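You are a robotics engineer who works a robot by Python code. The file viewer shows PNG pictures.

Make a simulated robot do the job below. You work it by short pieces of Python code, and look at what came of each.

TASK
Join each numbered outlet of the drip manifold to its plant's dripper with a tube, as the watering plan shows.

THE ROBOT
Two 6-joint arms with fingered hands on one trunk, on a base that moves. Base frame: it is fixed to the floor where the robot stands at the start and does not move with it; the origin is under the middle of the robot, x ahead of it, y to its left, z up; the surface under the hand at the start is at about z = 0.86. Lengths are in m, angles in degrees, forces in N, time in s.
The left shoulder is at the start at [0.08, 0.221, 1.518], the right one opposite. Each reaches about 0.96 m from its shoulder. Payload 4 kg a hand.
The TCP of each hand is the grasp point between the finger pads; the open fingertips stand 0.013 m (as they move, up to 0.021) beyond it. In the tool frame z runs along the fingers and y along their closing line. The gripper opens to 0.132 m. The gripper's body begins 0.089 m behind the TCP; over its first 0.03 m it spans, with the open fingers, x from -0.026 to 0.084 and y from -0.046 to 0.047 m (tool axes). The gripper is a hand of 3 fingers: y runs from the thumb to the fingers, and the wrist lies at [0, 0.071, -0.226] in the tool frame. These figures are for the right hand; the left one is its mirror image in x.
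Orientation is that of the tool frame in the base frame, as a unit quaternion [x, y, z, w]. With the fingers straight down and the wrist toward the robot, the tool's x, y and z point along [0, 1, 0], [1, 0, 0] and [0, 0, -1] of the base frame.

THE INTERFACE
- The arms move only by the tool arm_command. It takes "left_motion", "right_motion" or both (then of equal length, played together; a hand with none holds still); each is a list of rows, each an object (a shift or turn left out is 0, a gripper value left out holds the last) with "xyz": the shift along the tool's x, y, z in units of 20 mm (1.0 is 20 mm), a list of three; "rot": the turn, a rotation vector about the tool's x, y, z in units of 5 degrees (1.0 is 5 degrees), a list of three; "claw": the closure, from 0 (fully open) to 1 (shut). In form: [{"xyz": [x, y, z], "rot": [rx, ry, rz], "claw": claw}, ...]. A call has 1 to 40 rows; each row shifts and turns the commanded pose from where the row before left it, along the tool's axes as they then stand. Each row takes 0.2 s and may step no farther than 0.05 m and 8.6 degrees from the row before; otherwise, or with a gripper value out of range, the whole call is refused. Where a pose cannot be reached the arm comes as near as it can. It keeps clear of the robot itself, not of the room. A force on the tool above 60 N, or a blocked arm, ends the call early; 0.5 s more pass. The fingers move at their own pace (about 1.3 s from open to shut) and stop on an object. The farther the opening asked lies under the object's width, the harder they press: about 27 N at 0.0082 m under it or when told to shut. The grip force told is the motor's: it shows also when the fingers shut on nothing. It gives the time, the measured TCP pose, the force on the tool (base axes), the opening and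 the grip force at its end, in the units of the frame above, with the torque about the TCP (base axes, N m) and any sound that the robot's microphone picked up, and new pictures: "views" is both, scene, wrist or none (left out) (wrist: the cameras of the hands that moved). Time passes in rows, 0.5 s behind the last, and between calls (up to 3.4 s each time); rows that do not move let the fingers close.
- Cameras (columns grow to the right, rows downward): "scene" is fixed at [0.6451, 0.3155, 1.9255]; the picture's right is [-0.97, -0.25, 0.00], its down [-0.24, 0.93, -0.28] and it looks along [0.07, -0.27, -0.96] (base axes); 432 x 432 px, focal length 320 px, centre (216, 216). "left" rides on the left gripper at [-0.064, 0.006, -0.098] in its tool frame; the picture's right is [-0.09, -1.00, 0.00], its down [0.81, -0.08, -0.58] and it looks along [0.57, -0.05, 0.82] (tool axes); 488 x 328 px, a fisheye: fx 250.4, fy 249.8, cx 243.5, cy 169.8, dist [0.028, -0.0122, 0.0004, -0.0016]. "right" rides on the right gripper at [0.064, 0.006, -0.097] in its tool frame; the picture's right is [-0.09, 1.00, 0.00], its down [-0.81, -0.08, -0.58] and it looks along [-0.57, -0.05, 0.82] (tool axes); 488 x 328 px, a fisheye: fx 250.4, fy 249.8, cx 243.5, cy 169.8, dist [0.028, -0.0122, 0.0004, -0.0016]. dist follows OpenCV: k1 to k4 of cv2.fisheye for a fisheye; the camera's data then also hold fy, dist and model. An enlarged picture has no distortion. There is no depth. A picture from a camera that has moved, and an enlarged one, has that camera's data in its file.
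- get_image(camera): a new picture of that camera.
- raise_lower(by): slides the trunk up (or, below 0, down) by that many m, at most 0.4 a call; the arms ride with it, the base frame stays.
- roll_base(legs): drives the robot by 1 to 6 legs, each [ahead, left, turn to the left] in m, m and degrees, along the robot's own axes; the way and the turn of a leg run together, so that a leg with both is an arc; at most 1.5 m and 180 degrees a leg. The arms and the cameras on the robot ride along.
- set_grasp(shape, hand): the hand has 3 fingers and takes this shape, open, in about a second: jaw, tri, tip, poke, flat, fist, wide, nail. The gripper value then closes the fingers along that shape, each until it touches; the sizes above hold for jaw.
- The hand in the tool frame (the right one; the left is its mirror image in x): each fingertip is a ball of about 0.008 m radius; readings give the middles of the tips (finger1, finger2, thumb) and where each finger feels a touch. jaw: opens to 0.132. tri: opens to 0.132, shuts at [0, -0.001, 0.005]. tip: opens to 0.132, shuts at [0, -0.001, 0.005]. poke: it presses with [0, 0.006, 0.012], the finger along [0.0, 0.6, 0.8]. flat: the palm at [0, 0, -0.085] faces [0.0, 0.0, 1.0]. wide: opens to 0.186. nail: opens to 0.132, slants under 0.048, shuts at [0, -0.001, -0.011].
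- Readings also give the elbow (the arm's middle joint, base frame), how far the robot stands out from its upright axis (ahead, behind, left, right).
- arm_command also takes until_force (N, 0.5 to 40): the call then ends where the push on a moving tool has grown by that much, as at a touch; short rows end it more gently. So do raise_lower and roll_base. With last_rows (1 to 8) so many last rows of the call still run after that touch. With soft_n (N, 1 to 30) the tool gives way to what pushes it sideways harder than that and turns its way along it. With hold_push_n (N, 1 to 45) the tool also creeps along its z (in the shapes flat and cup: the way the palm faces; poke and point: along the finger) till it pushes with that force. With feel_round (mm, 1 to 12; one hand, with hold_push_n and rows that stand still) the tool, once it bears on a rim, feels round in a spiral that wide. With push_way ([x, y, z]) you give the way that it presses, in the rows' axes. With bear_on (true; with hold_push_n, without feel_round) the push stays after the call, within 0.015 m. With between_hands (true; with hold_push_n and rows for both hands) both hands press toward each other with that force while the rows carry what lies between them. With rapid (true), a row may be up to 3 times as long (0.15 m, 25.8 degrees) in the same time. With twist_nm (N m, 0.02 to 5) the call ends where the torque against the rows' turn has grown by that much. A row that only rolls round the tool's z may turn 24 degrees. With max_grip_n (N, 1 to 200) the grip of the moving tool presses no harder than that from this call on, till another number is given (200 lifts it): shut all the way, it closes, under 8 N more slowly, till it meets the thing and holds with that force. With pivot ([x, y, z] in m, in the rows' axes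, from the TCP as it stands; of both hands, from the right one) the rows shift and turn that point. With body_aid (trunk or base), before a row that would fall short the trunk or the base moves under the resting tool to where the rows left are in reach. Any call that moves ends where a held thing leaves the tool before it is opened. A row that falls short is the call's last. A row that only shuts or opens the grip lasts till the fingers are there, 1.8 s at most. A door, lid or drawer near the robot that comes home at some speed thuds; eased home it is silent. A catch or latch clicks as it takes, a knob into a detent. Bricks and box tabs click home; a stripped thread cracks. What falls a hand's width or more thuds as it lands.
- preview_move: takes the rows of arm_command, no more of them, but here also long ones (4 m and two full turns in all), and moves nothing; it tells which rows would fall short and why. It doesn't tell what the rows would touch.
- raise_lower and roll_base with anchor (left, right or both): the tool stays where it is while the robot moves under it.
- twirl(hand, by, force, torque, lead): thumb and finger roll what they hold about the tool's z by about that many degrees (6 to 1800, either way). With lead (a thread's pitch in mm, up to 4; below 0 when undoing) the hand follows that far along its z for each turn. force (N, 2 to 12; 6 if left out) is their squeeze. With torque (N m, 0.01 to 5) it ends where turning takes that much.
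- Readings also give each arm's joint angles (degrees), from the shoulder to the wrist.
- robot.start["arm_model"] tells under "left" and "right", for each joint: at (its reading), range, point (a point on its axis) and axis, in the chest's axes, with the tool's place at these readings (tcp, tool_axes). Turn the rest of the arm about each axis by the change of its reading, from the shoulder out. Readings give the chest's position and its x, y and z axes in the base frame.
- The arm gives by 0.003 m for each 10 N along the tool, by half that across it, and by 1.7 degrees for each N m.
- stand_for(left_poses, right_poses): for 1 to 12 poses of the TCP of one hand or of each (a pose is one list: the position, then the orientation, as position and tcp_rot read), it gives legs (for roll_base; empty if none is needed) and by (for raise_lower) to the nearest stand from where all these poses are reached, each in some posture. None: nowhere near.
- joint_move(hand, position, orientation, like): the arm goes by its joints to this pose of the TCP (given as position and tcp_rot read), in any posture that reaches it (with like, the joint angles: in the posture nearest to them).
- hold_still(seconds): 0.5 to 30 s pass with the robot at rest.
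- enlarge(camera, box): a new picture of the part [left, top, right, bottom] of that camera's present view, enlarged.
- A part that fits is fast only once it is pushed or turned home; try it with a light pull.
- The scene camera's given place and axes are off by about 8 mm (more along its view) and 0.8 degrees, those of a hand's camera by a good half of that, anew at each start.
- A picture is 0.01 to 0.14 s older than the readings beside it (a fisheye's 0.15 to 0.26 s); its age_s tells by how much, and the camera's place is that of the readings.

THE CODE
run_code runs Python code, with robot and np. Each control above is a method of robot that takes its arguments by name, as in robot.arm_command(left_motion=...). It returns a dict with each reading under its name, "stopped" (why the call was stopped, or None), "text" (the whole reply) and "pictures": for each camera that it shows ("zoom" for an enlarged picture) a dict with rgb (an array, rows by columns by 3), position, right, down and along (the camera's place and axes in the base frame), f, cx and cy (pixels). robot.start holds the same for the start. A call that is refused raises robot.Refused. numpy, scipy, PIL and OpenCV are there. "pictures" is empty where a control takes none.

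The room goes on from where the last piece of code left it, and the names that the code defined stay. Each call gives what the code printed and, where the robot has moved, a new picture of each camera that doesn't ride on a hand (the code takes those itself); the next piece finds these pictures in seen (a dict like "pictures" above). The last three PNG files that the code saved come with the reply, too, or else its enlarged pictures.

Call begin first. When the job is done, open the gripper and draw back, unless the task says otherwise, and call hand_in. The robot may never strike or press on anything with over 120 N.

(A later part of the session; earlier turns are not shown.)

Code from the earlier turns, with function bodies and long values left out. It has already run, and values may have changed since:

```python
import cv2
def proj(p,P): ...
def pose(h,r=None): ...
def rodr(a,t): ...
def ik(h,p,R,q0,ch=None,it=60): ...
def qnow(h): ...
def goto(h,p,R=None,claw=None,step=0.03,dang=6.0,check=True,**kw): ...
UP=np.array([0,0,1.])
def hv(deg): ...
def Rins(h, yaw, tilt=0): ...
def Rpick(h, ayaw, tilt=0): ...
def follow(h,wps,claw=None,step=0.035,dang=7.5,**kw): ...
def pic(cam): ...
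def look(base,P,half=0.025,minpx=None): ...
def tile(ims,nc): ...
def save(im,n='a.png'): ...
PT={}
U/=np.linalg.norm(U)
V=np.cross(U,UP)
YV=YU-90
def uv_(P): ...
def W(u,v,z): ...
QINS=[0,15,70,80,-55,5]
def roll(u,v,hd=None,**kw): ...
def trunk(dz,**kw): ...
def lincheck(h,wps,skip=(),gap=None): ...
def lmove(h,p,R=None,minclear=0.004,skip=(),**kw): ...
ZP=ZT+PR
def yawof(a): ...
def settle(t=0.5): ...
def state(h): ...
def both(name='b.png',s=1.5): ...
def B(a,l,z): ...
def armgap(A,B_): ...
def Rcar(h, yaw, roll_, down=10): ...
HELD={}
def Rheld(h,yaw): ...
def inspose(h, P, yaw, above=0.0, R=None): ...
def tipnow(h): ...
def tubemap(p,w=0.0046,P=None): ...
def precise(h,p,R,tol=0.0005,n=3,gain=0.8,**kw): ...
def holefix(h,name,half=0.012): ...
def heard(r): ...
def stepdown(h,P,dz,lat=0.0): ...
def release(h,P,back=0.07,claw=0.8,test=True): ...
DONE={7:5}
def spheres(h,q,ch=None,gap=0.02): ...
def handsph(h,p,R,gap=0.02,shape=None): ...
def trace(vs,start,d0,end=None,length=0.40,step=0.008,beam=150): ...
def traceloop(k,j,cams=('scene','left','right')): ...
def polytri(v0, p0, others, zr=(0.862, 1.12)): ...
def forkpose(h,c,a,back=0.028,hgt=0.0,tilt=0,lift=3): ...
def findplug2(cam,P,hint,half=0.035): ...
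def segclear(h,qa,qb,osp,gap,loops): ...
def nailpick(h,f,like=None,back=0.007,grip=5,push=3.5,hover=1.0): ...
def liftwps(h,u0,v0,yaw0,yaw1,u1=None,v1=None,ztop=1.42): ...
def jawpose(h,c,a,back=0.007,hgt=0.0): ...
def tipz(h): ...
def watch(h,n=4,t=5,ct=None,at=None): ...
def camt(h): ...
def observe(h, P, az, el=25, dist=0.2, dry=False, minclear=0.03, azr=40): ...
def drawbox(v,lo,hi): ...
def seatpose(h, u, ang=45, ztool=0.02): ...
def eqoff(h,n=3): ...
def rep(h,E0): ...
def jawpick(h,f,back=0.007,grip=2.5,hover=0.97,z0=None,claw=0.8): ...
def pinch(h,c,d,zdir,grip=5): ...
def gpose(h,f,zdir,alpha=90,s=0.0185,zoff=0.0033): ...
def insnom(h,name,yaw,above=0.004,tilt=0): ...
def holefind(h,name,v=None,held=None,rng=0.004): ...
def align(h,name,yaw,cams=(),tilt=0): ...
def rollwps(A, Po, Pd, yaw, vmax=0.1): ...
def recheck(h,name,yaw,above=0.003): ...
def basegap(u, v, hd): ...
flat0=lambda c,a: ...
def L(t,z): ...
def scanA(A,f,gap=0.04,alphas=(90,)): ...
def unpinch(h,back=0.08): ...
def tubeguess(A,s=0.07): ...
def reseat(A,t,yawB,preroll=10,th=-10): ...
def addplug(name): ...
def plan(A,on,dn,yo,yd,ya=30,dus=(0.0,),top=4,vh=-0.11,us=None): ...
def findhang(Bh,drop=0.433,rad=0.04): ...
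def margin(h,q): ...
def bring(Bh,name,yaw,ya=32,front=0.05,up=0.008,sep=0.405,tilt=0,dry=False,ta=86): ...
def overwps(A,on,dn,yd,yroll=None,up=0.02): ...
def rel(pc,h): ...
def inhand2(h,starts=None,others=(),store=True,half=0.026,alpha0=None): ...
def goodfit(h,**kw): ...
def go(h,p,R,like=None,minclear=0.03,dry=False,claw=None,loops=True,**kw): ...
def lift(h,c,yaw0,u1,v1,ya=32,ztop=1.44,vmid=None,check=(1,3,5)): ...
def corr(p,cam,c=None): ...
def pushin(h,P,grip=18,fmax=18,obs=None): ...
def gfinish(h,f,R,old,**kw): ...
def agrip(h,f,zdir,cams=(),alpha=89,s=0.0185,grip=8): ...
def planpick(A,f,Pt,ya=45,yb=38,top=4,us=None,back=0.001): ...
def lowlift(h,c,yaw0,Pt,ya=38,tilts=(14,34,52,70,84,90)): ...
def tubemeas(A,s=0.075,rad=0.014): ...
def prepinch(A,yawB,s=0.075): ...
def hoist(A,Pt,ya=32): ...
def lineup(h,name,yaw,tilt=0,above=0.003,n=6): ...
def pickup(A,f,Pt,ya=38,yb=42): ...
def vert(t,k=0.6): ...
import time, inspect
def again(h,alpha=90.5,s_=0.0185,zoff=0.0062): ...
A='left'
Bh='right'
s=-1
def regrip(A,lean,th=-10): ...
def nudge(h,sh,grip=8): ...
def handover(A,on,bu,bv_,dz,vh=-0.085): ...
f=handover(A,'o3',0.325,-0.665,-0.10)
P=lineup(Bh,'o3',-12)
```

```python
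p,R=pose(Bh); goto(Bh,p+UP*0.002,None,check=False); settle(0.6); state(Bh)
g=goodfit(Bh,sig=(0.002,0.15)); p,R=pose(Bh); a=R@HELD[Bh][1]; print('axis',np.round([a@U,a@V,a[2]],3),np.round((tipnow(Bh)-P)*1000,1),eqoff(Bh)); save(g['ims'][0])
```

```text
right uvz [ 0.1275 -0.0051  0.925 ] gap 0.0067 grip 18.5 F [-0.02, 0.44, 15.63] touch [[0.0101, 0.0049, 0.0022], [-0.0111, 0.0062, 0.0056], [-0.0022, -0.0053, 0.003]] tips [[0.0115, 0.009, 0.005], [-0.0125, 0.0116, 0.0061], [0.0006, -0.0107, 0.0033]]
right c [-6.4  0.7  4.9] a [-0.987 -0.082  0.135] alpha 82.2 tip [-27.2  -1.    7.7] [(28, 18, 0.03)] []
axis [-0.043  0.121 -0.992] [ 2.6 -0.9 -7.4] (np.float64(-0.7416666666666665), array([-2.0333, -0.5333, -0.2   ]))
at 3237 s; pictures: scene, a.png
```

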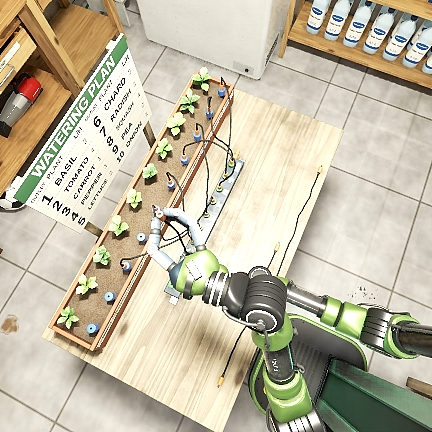

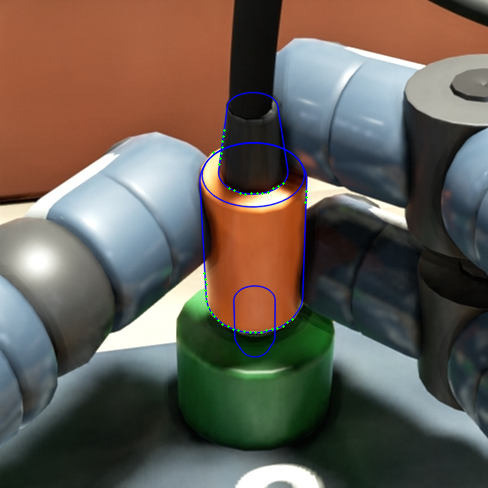

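```python
def straighten(h,P,frac=1.0,n=3):
    p,R=pose(h); a=R@HELD[h][1]; ax=np.cross(a,-UP); ang=np.arcsin(np.linalg.norm(ax))*frac; ax/=np.linalg.norm(ax); piv=P-UP*0.003
    for i in range(n):
        p,R=pose(h); Rr=rodr(ax,ang/n); r0=goto(h,piv+Rr@(p-piv),Rr@R,check=False,dang=1.5); r=settle(0.6)
        print(np.round((tipnow(h)-P)*1000,1),r[h+'_mean force'],heard(r0)+heard(r))
        if 'snap' in heard(r0)+heard(r): return True
    return False
ok=straighten(Bh,P); g=goodfit(Bh,sig=(0.002,0.15)); p,R=pose(Bh); a=R@HELD[Bh][1]; print(ok,'axis',np.round([a@U,a@V,a[2]],3),np.round((tipnow(Bh)-P)*1000,1),eqoff(Bh)); save(g['ims'][0])
```

```text
[ 3.1  0.1 -6.8] [-0.55, 0.91, 14.62] 
[ 2.9 -1.5 -8.4] [0.35, 0.68, 13.01] 
[  2.1  -1.  -11.3] [0.71, 1.24, 8.34] 
right c [-6.   0.5  3.9] a [-0.982 -0.108  0.155] alpha 81.0 tip [-26.8  -1.8   7.1] [(27, 18, 0.01)] []
False axis [ 0.019  0.018 -1.   ] [  1.9  -0.1 -10.8] (np.float64(-1.0166666666666666), array([-2.9333, -0.4   , -0.3667]))
at 3243 s; pictures: scene, a.png
```

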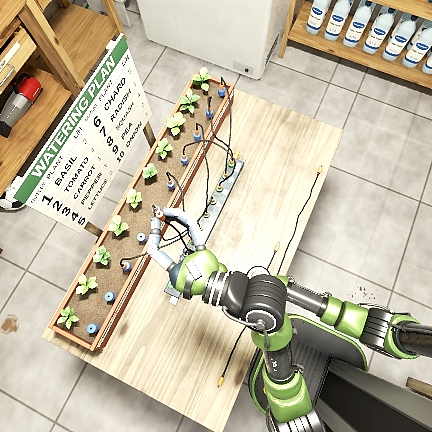

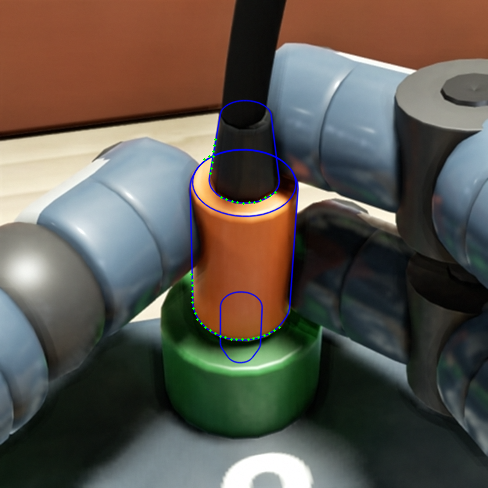

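```python
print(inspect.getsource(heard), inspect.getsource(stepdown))
for i in range(4):
    e,F,sn=stepdown(Bh,P,0.0013)
    if sn or F[2]>14: break
print(sn); save(look(pic(Bh),P+UP*0.008,0.03)['rgb'])
```

```text
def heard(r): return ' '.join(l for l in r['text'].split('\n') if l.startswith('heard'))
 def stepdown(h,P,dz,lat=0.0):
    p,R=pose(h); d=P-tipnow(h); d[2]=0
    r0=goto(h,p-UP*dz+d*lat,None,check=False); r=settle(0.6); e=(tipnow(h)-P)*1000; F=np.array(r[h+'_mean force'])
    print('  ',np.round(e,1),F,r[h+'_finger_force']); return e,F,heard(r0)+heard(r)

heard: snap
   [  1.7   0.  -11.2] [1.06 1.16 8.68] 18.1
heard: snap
at 3244 s; pictures: scene, a.png
```

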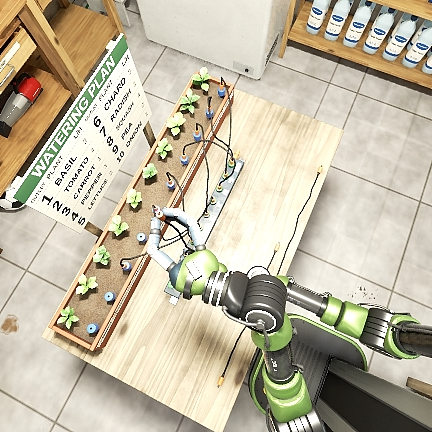

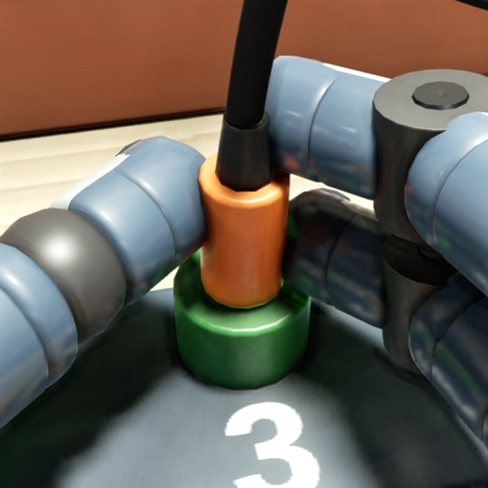

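```python
release(Bh,P,back=0.06,claw=0.85); addplug('o3')
lmove(Bh,W(0.06,-0.11,1.03),Rins('right',YV+10,0),step=0.012,claw=0.0,max_grip_n=200); settle(0.7); print(qnow(Bh),eqoff(A))
b=pic('right'); v1=corr(robot.enlarge(camera='right',box=[110,0,330,220])['pictures']['zoom'],'right')
save(cv2.resize(b['rgb'],None,fx=2,fy=2,interpolation=cv2.INTER_CUBIC),'a.png'); save(v1['rgb'],'b.png')
```

```text
[  1.7   0.  -11. ] [1.25 0.8  5.69] 18.2
   [  1.4  -0.  -10.8] [2.37 1.04 3.17] 17.8
   [  1.   -0.3 -10.3] [3.35 1.47 0.29] 18.2
   [  0.9  -0.3 -10.1] [2.61 0.98 0.  ] 18.0
   [ 0.8 -0.2 -9.7] [ 2.49  0.89 -0.16] 17.3
   [ -0.4  -0.8 -10.6] [ 3.07  1.04 -3.99] 18.2
pull -3.99 moved 0.6
right uvz [ 0.1378 -0.0618  0.9372] gap 0.0212 grip 0.1 F [-0.3, 0.3, 0.2] touch None tips [[0.0117, 0.0183, 0.0054], [-0.0123, 0.0183, 0.0055], [0.0003, -0.0193, 0.0037]]
[ 29.4 -11.1 105.2  89.2 -79.6   4.2] (np.float64(0.525), array([-0.0333, -0.6667,  1.4   ]))
at 3261 s; pictures: scene, a.png, b.png
```

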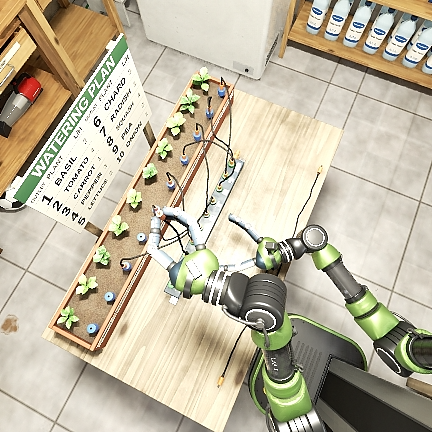

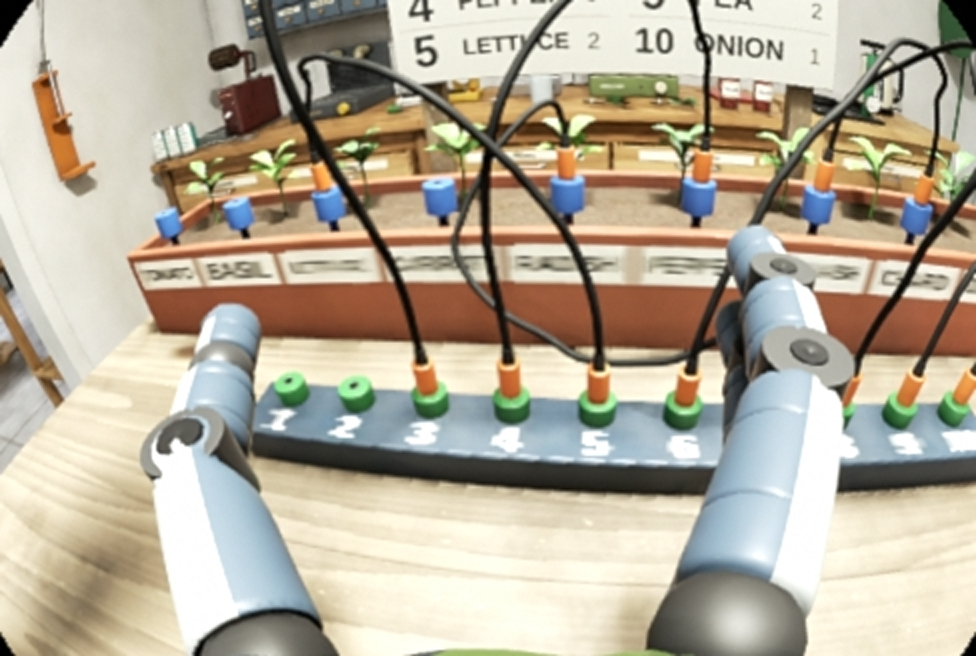

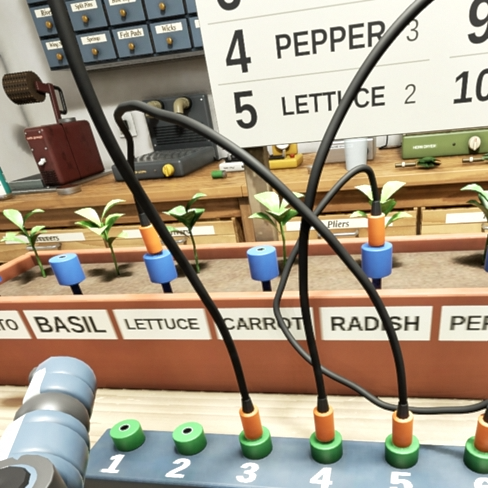

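```python
sc=pic('scene')
mp=[(690,288),(650,275),(610,250),(560,208),(500,163),(470,128),(452,98),(445,88),(432,88)]
pts=[proj(sc,W(0.5-(x-100)/1250,(325-y)/1250,ZP)) for x,y in mp]
pl=[(404,410),(402,360),(388,315),(360,265),(320,222),(270,178),(220,142),(170,115),(130,104),(119,115),(130,150),(135,185),(145,215)]
arch=polytri(sc,[tuple(np.round(p,1)) for p in pts],[(v1,pl)],zr=(0.93,1.2))
```

```text
(np.float64(192.2), np.float64(227.4)) [ 0.0605 -0.0037  1.037 ] 0.4
(np.float64(185.2), np.float64(234.6)) [ 0.0921 -0.0012  1.067 ] 0.5
(np.float64(175.5), np.float64(240.6)) [0.1198 0.0118 1.082 ] 0.7
(np.float64(161.0), np.float64(247.2)) [0.1526 0.0355 1.093 ] 0.8
(np.float64(144.6), np.float64(255.7)) [0.1902 0.063  1.095 ] 0.8
(np.float64(133.7), np.float64(258.7)) [0.2085 0.0904 1.077 ] 0.2
(np.float64(125.2), np.float64(259.5)) [0.2197 0.1097 1.077 ] 0.2
(np.float64(122.2), np.float64(260.1)) [0.2244 0.1182 1.071 ] 0.2
(np.float64(120.6), np.float64(262.9)) [0.2328 0.126  1.049 ] 0.3
at 3261 s; pictures: none, as the robot has not moved
```

```python
lmove(Bh,W(0.04,-0.125,1.06),Rins('right',YV+18,0),step=0.012,claw=0.0,max_grip_n=200)
pe,Re=inspose(A,PT['d4'],-30,0.016); ax=hv(YV-30)
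w2=[(W(u,v,z),Rcar(A,33,th,0)) for (u,v,z,th) in [(0.18,-0.01,1.312,30),(0.24,-0.02,1.27,60),(0.28,-0.02,1.215,90),(0.28,-0.015,1.16,120),(0.255,-0.005,1.11,150)]]+[(pe-ax*0.14+UP*0.025,Re)]
print([round(np.linalg.norm(p-PT['o3']-UP*0.032),3) for p,R in w2],lincheck(A,w2+[(pe,Re)]),uv_(w2[-1][0]))
q=qnow(A); osp=spheres(Bh,qnow(Bh),gap=0.132)
for p,R in w2+[(pe,Re)]:
    q,e=ik(A,p,R,q); print(np.round(q),armgap(spheres(A,q,gap=0.008),osp))
```

```text
[np.float64(0.379), np.float64(0.353), np.float64(0.319), np.float64(0.272), np.float64(0.216), np.float64(0.151)] ((0.0176, 'fing', 'pd3'), 27, array([-22.,  43.,  30., 104., -50., -22.])) [0.2125 0.0031 1.0606]
[-39.  29. 111. -40. -78. -40.] (0.184, 'cam', 'tip')
[-30.  22. 119. -16. -87. -25.] (0.191, 'cam', 'tip')
[-20.  16. 119.  10. -86.  -9.] (0.2, 'cam', 'tip')
[-15.  12. 112.  34. -78.   4.] (0.185, 'thumb', 'tip')
[-15.  11.  99.  57. -66.  10.] (0.146, 'thumb', 'tip')
[-20.  12.  84.  84. -51.   8.] (0.107, 'palm', 'tip')
[-22.  43.  30. 104. -50. -22.] (0.14, 'palm', 'tip')
at 3262 s; pictures: scene
```

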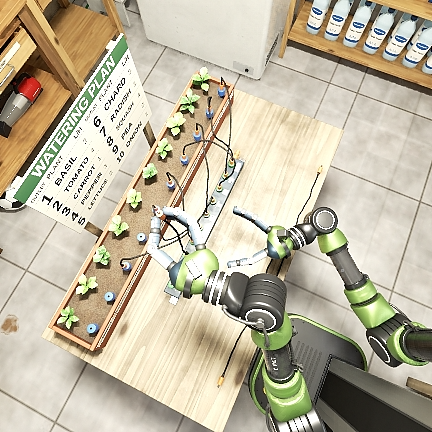

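```python
follow(A,w2,step=0.012,dang=4); settle(0.7); print(eqoff(A)); g=goodfit(A); both('a.png')
z=look(pic('scene'),W(0.17,0.03,1.05),0.18); save(z['rgb'],'b.png')
```

```text
(np.float64(1.3666666666666665), array([-0.6333,  0.5667,  2.7667]))
left c [7.2 1.4 6.3] a [ 1.    -0.016  0.026] alpha 88.5 tip [28.3  1.1  6.8] [(25, 19, 0.05)] []
at 3275 s; pictures: scene, a.png, b.png
```

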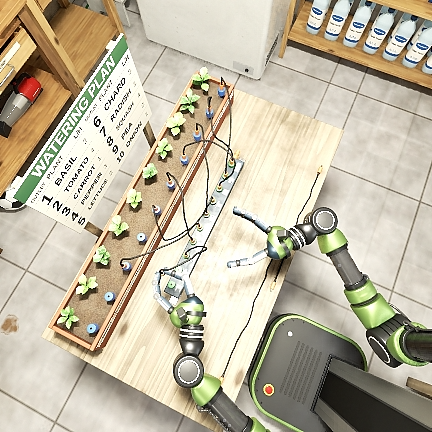

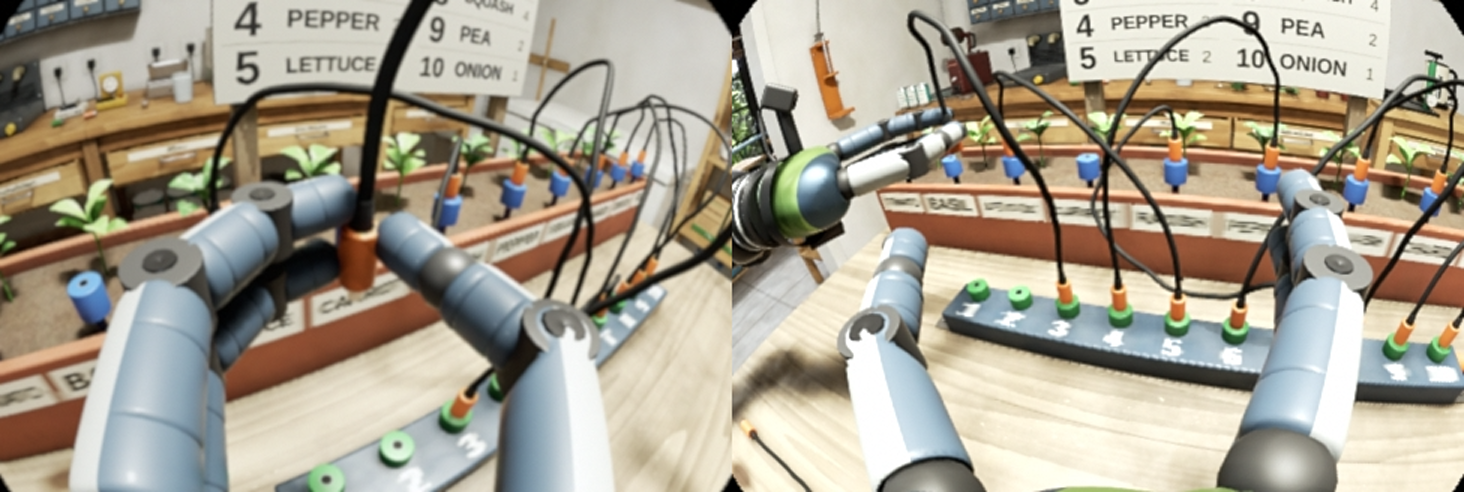

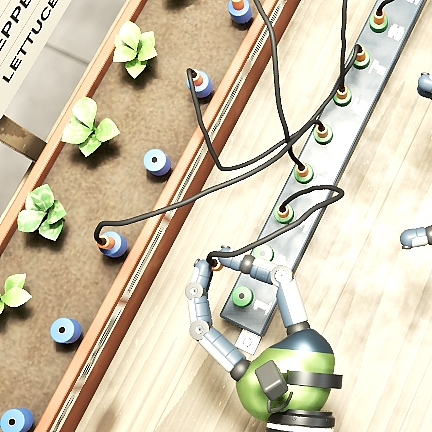

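```python
roll(0.285,-0.648,anchor='left'); print(eqoff(A))
pe,Re=inspose(A,PT['d4'],-30,0.012)
follow(A,[(pe-ax*0.11+UP*0.003,Re),(pe-ax*0.055,Re)],step=0.008); settle(0.5); state(A); print(eqoff(A)); both('a.png')
z=look(pic('scene'),W(0.17,0.05,1.05),0.16); save(z['rgb'],'b.png')
```

```text
base [  0.285  -0.648  -0.101 -10.2  ]
(np.float64(1.1583333333333334), array([-0.7667,  0.6   ,  2.4   ]))
left uvz [0.171  0.0772 1.0303] gap 0.0086 grip 7.6 F [0.05, 0.04, -0.16] touch [[-0.0105, 0.0043, 0.0041], [0.0101, 0.007, 0.0067], [0.0004, -0.0064, 0.004]] tips [[-0.0123, 0.0092, 0.0044], [0.0118, 0.0132, 0.0056], [-0.0007, -0.0119, 0.0026]]
(np.float64(0.6833333333333331), array([-0.2667,  0.2667,  1.3667]))
at 3284 s; pictures: scene, a.png, b.png
```

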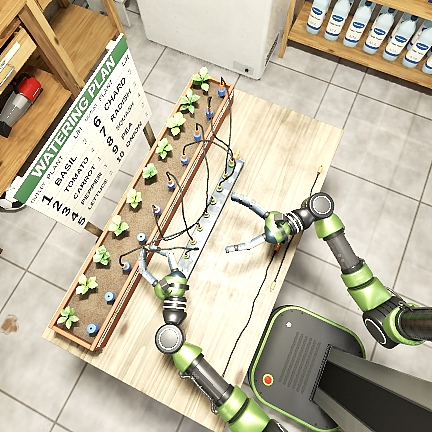

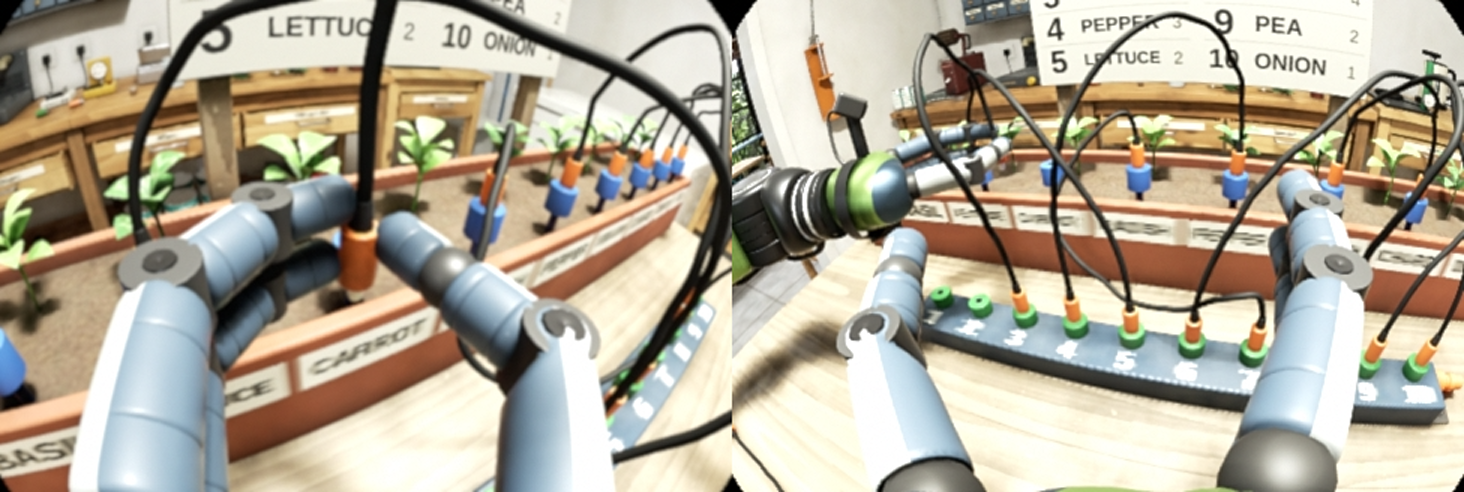

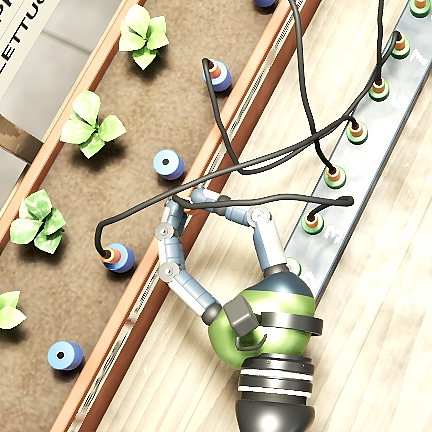

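```python
follow(A,[(pe,Re)],step=0.006); settle(0.6); state(A); both('b.png')
P=lineup(A,'d4',-30); print(eqoff(A,4),qnow(A))
```

```text
left uvz [0.142  0.1234 1.0331] gap 0.0086 grip 7.7 F [-0.04, 0.39, -0.11] touch [[-0.0106, 0.0039, 0.0037], [0.0106, 0.0072, 0.0065], [0.0002, -0.0061, 0.0042]] tips [[-0.0123, 0.0092, 0.0044], [0.0118, 0.0132, 0.0056], [-0.0007, -0.0119, 0.0026]]
left c [7.1 1.5 6.3] a [ 0.999 -0.016  0.044] alpha 87.5 tip [28.2  1.1  7.2] [(32, 21, 0.07)] []
  hole d4 [ 0.4 -1.3] 0.99
  tip over hole [-0.7  0.4 13.8] lean 1.4
left c [7.3 1.5 6.3] a [ 0.999 -0.017  0.035] alpha 88.0 tip [28.4  1.1  7.1] [(33, 21, 0.05)] []
  hole d4 [ 5.4 -2.6] 0.85
  tip over hole [-4.4  4.   2.3] lean 0.6
left c [7.4 1.4 6.8] a [ 0.999 -0.02   0.046] alpha 87.4 tip [28.5  1.   7.7] [(33, 21, 0.08)] []
  hole d4 [ 0.4 -0.2] 0.89
  tip over hole [ 5.4 -4.1  3.1] lean 0.4
left c [7.6 1.4 6.7] a [ 0.999 -0.015  0.03 ] alpha 88.3 tip [28.7  1.1  7.4] [(33, 20, 0.05)] []
  hole d4 [ 4.3 -4.1] 0.89
  tip over hole [-4.2  4.   1.7] lean 0.6
left c [7.7 1.4 7.1] a [ 0.999 -0.02   0.04 ] alpha 87.7 tip [28.8  1.   7.9] [(32, 21, 0.07)] []
  hole d4 [-0.   1.9] 0.94
  tip over hole [ 4.9 -5.9  1.8] lean 0.5
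left c [7.8 1.4 6.8] a [ 1.    -0.017  0.012] alpha 89.3 tip [28.9  1.   7.1] [(33, 20, 0.06)] []
  hole d4 [ 0.3 -1.2] 0.94
  tip over hole [-1.7  2.5  5.9] lean 1.5
Traceback (most recent call last):
  File "code307", line 2, in <module>
    P=lineup(A,'d4',-30); print(eqoff(A,4),qnow(A))
  File "code229", line 14, in lineup
    else: raise Exception('not lined up')
          ^^^^^^^^^^^^^^^^^^^^^^^^^^^^^^^
Exception: not lined up
at 3296 s; pictures: scene, b.png
```

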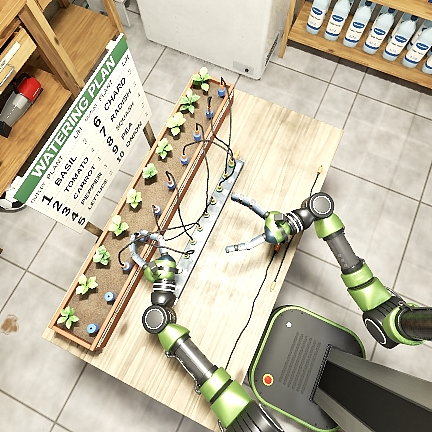

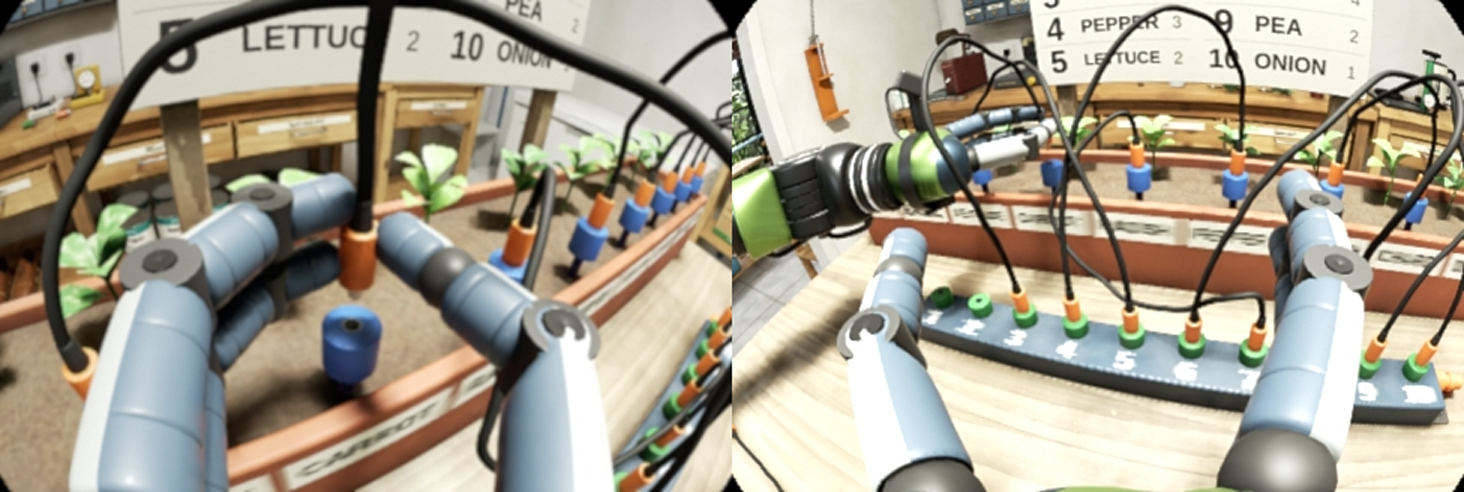

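```python
P=PT['d4']+np.array([0.00035,-0.00125,0]); g=goodfit(A,sig=(0.001,0.04)); hf=holefind(A,'d4',held=A,rng=0.003)
print(np.round((tipnow(A)-P)*1000,1),eqoff(A)); save(tile([g['ims'][0],hf['im']],2))
```

```text
left c [7.9 1.4 7.1] a [ 1.    -0.019  0.016] alpha 89.1 tip [29.   1.   7.4] [(32, 21, 0.06)] []
  hole d4 [-0.6  1.2] 0.69
[0.6 0.7 1. ] (np.float64(0.6999999999999998), array([-0.2333,  0.5667,  1.2333]))
at 3298 s; pictures: scene, a.png
```

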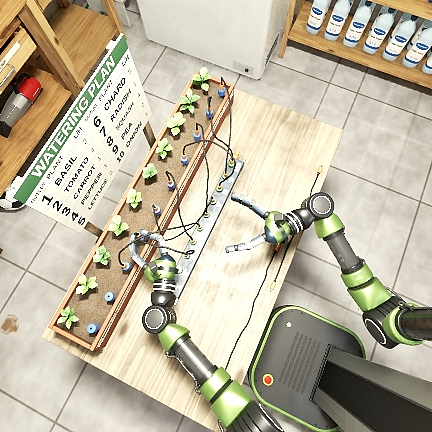

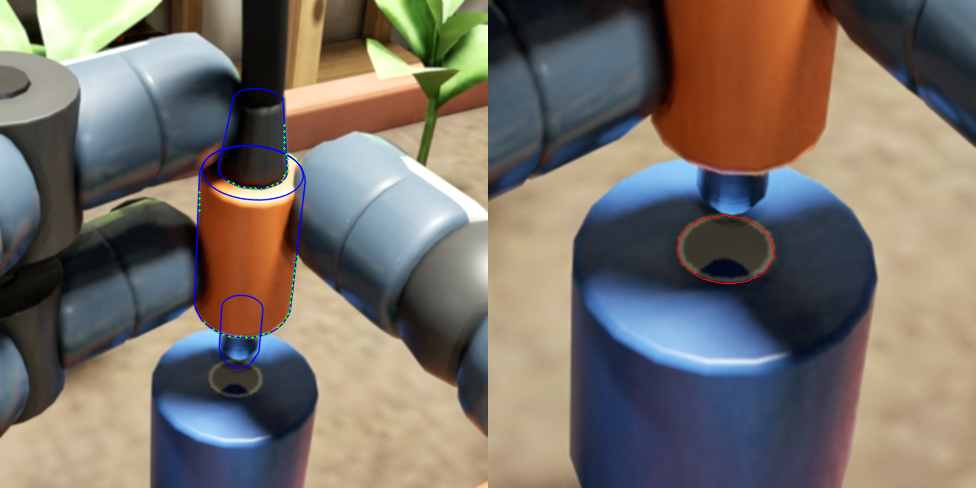

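```python
settle(0.6); print(np.round((tipnow(A)-P)*1000,1))
ok=pushin(A,P,fmax=15.5); print(eqoff(A))
```

```text
[0.6 0.7 1. ]
heard: snap
-0.4:-0.4 -1.1:-0.5 -3.4:0.4 -4.1:2.3 -4.1:3.6 -4.5:4.7 -6.5:6.4 -6.5:6.8 -7.4:8.4 -8.6:10.0 -9.3:12.1 -11.5:8.9 [-0.4  1.1  8.9]
SNAP
(np.float64(0.39999999999999997), array([-0.1   ,  0.0333,  0.8333]))
at 3315 s; pictures: scene, b.png
```

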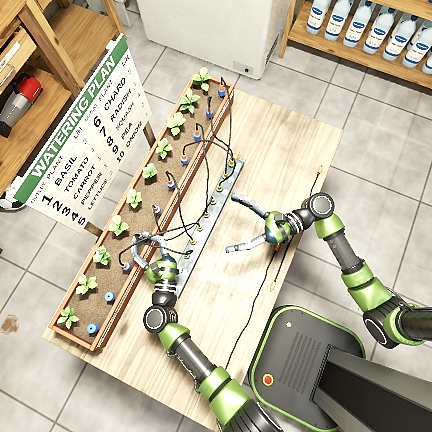

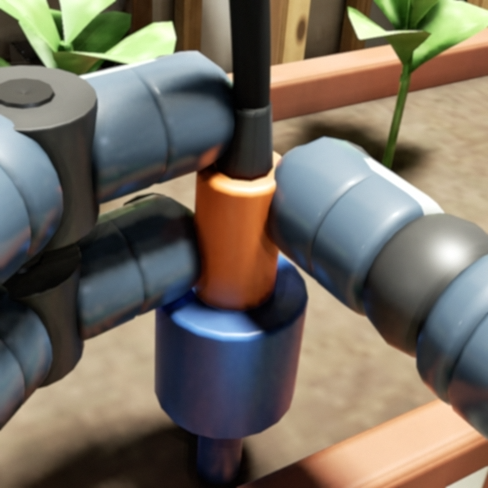

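```python
release(A,P,back=0.07,claw=0.8); DONE[3]=4; addplug('d4'); both('a.png')
z=look(pic('scene'),W(0.17,0.05,1.05),0.16); save(z['rgb'],'b.png')
```

```text
[  0.9   0.2 -11.5] [-0.22  1.41  6.42] 18.1
   [  1.    0.4 -11.4] [-0.56 -0.21  3.27] 18.3
   [  0.1  -1.  -11.3] [ 0.21  0.82 -1.15] 18.5
   [  0.1  -1.1 -10.9] [-0.14  1.38 -7.57] 17.7
pull -7.57 moved 0.7
left uvz [0.1784 0.0622 1.0102] gap 0.0247 grip 0.0 F [-0.4, 0.2, -0.1] touch None tips [[-0.0123, 0.0213, 0.0062], [0.0112, 0.0212, 0.0058], [-0.0001, -0.0221, 0.0035]]
at 3326 s; pictures: scene, a.png, b.png
```

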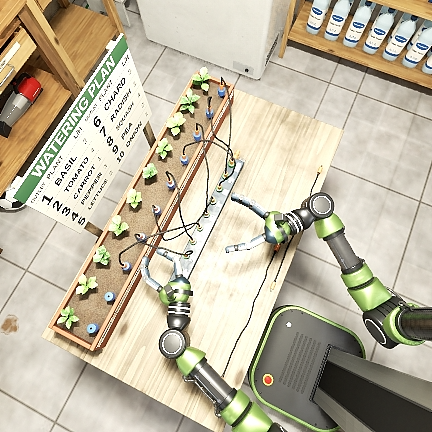

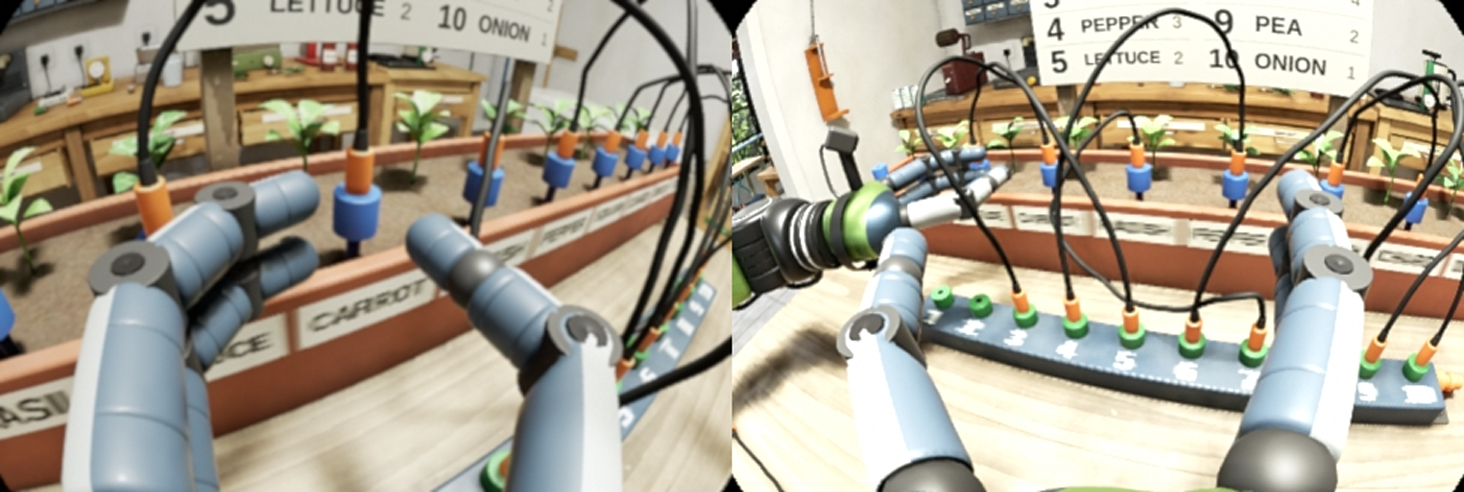

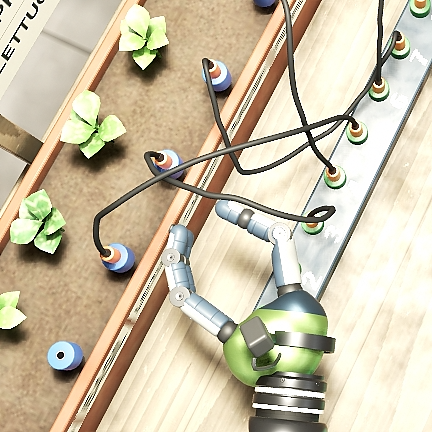

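```python
p,R=pose(A); goto(A,p-R[:,2]*0.09+U*0.015,R,step=0.01,until_force=4); lmove(A,W(0.33,-0.09,1.06),R,step=0.02)
roll(0.285,-0.84); trunk(-0.03)
f=findplug2('scene',W(-0.348,-0.287,ZP),-U); print(uv_(f['c']),yawof(f['a'])-YV,f['rms']); save(f['ims'][0],'b.png')
u0,v0,_=uv_(f['c']); Pt=W(u0-s*0.06,v0+0.05,1.13)
out=planpick(A,f,Pt,38,42); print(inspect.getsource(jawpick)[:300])
```

```text
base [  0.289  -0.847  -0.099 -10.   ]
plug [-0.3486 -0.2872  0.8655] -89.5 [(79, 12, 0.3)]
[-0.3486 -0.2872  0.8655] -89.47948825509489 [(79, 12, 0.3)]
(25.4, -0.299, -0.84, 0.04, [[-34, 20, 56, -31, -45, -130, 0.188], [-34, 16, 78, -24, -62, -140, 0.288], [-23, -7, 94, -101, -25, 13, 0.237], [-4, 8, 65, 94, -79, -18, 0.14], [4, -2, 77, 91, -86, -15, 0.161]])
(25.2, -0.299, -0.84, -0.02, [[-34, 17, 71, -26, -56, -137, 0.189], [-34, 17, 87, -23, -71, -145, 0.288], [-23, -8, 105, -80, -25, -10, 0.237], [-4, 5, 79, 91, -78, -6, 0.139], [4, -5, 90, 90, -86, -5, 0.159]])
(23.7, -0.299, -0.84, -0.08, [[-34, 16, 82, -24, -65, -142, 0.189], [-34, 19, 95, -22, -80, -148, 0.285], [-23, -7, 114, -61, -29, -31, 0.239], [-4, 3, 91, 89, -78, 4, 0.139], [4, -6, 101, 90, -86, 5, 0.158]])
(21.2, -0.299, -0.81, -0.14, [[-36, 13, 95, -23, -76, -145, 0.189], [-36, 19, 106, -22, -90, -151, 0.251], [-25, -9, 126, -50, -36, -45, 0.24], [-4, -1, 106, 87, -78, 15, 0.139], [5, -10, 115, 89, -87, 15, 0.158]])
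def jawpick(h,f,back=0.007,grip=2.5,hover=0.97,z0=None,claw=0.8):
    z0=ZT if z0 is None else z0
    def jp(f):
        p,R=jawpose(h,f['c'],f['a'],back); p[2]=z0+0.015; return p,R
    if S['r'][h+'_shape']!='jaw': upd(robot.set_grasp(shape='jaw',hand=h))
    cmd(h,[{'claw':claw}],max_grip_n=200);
at 3336 s; pictures: scene, b.png
```

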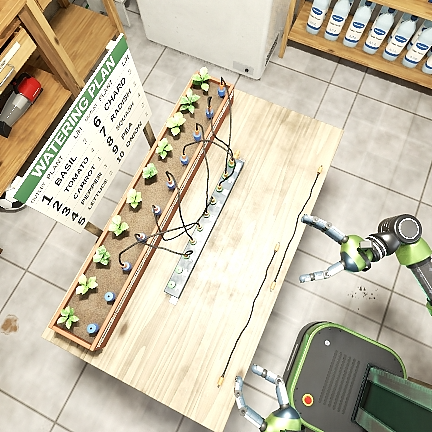

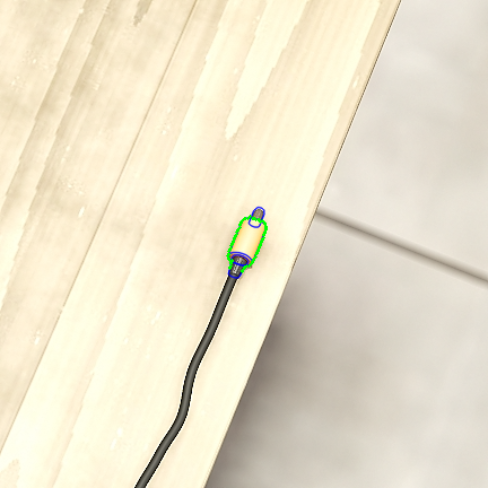

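```python
roll(-0.299,-0.842)
go('right',B(0.57,-0.25,1.13),Rins('right',YV+30,0),like=QINS,claw=0.6)
t=pickup(A,f,Pt); save(tile(t['ims'],len(t['ims'])),'b.png')
```

```text
base [-0.298 -0.835 -0.03  -9.8  ]
right [ 36  -7 107  91 -94  10] -> [  31    2   97   92 -101    9] 0 vias, clear>= 0.03 range [-0.56 -0.28  1.13] [-0.54 -0.26  1.13]
left [  0 -10 110  85 -70  11] -> [ -34   17   88  -22  -72 -145] 0 vias, clear>= 0.03 range [-0.41 -0.32  0.96] [-0.26 -0.27  1.13]
plug [-0.3472 -0.2873  0.8656] -89.7 [(78, 26, 0.01)]
tips [10.1  9.2 11.5] [-0.17, 0.29, 1.99]
offset 2.3999999999999995 [0.7667 2.3667 3.2333]
left c [0.7 1.4 8.1] a [ 0.999 -0.025 -0.021] alpha 91.2 tip [21.8  0.9  7.6] [(33, 18, 0.06)] []
((0.0208, 'tip', 'table'), 28, array([-30.,  -4., 108., -64., -36., -31.]))
1 2.2 [0.6  1.8  3.15]
3 2.6 [1.   2.4  3.45]
5 2.3 [1.4  2.05 2.85]
(np.float64(2.4000000000000004), array([0.95, 1.85, 3.4 ]))
right [  32    1   97   92 -102    9] -> [  5  -4  91  90 -87  -3] 0 vias, clear>= 0.03 range [-0.52 -0.29  1.06] [-0.34 -0.26  1.12]
tube [-0.2961 -0.2306  1.076 ] [-0.07  0.06 -1.  ] 0.92
[-0.2976 -0.2294  1.056 ]
at 3380 s; pictures: scene, a.png, b.png
```

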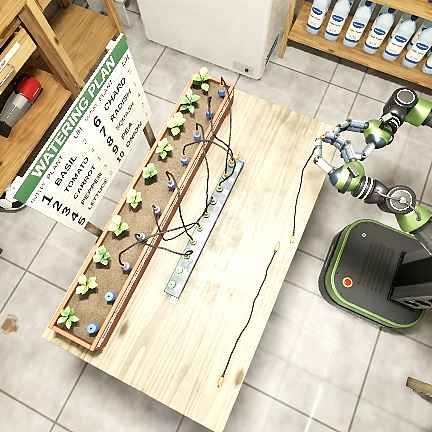

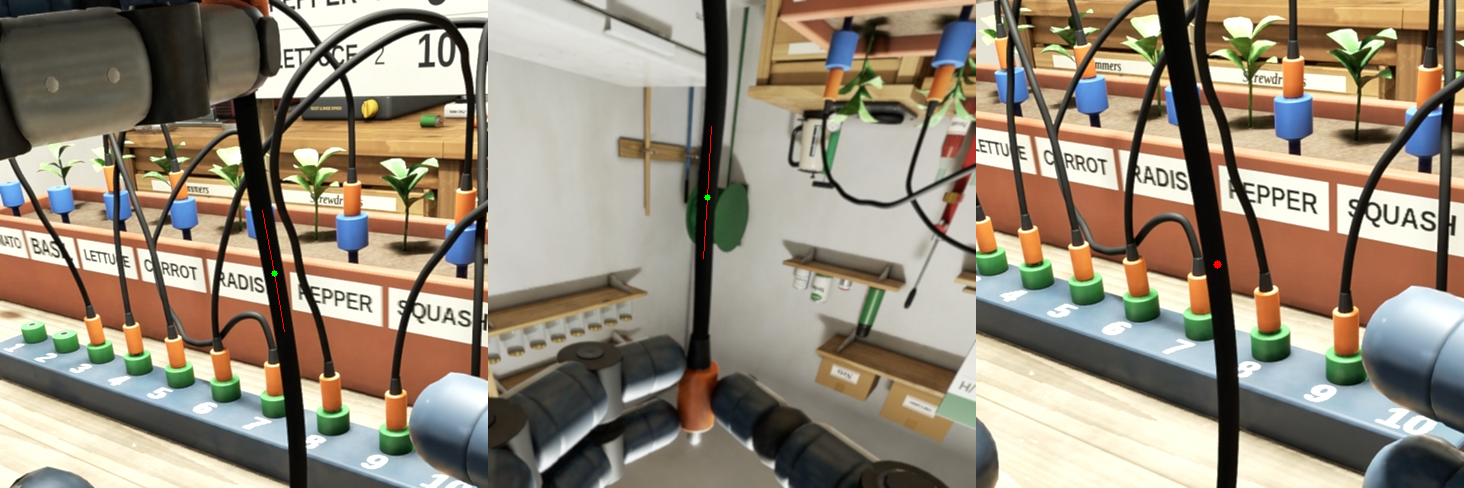

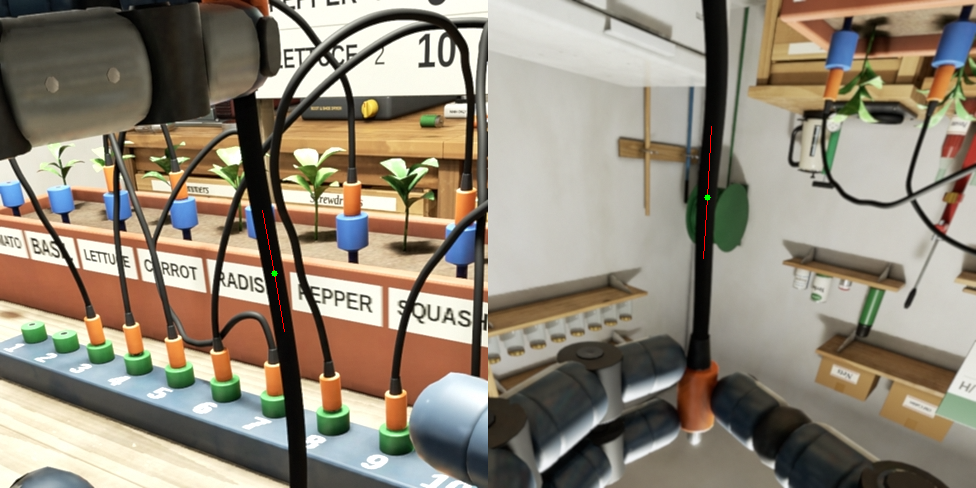

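```python
ZOFF={'right':0.0062,'left':0.0057}; OFFR=(-0.6,0.9)
g=reseat(A,vert(t),YV-s*42,preroll=15,th=-5); print(eqoff(A,6))
```

```text
hands (0.034, 'thumb', 'cam')
 pinch spread 17.2 3.2 (np.float64(2.4999999999999996), array([1.3   , 1.7667, 3.4667]))
hang [-0.292  -0.2322  1.1325] axis [ 0.061 -0.085  0.995] [(78, 35, 0.03), (5, 0, 0.01)] [-0.3  0.1] 59 285
hang [-0.2919 -0.2322  1.1325] axis [ 0.065 -0.09   0.994] [(78, 35, 0.04), (5, 0, 0.02)] [-0.2  0.1] 55 286
hang [-0.2919 -0.2323  1.1325] axis [ 0.071 -0.098  0.993] [(78, 35, 0.06), (5, 0, 0.01)] [-0.  0.] 56 286
 plug in tool [0.4 0.9 6.8] [ 0.99 -0.   -0.11]
  fit [-0.2919 -0.2322  1.1325] [ 0.064 -0.089  0.994] [78] []
  [-27.  -7. 102. -91. -34.   3.] (0.022, 'fing', 'thumb') ((0.1616, 'cam', 'table'), 27, array([-27.,  -7., 102., -91., -34.,   3.]))
  fit [-0.293  -0.2324  1.132 ] [ 0.062 -0.096  0.993] [78] []
  left to go (tool mm) [-0.1 -0.1 -0.4]
  touch z-offsets [ 0.4  0.4 -0.2] mean 0.1
left uvz [-0.2906 -0.2361  1.1242] gap 0.0053 grip 7.5 F [0.0, 0.31, 0.27] touch [[-0.0103, 0.0034, 0.0038], [0.0114, 0.0073, 0.0051], [-0.0004, -0.0059, 0.0044]] tips [[-0.0117, 0.0092, 0.0054], [0.0127, 0.0122, 0.0051], [0.0002, -0.0104, 0.0042]]
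left c [7.5 1.1 5.9] a [0.999 0.021 0.049] alpha 87.2 tip [28.5  1.6  6.9] [(29, 14, 0.03)] []
(np.float64(-0.2916666666666673), array([-1.2667, -0.    ,  0.05  ]))
at 3418 s; pictures: scene, b.png, c.png, a.png
```

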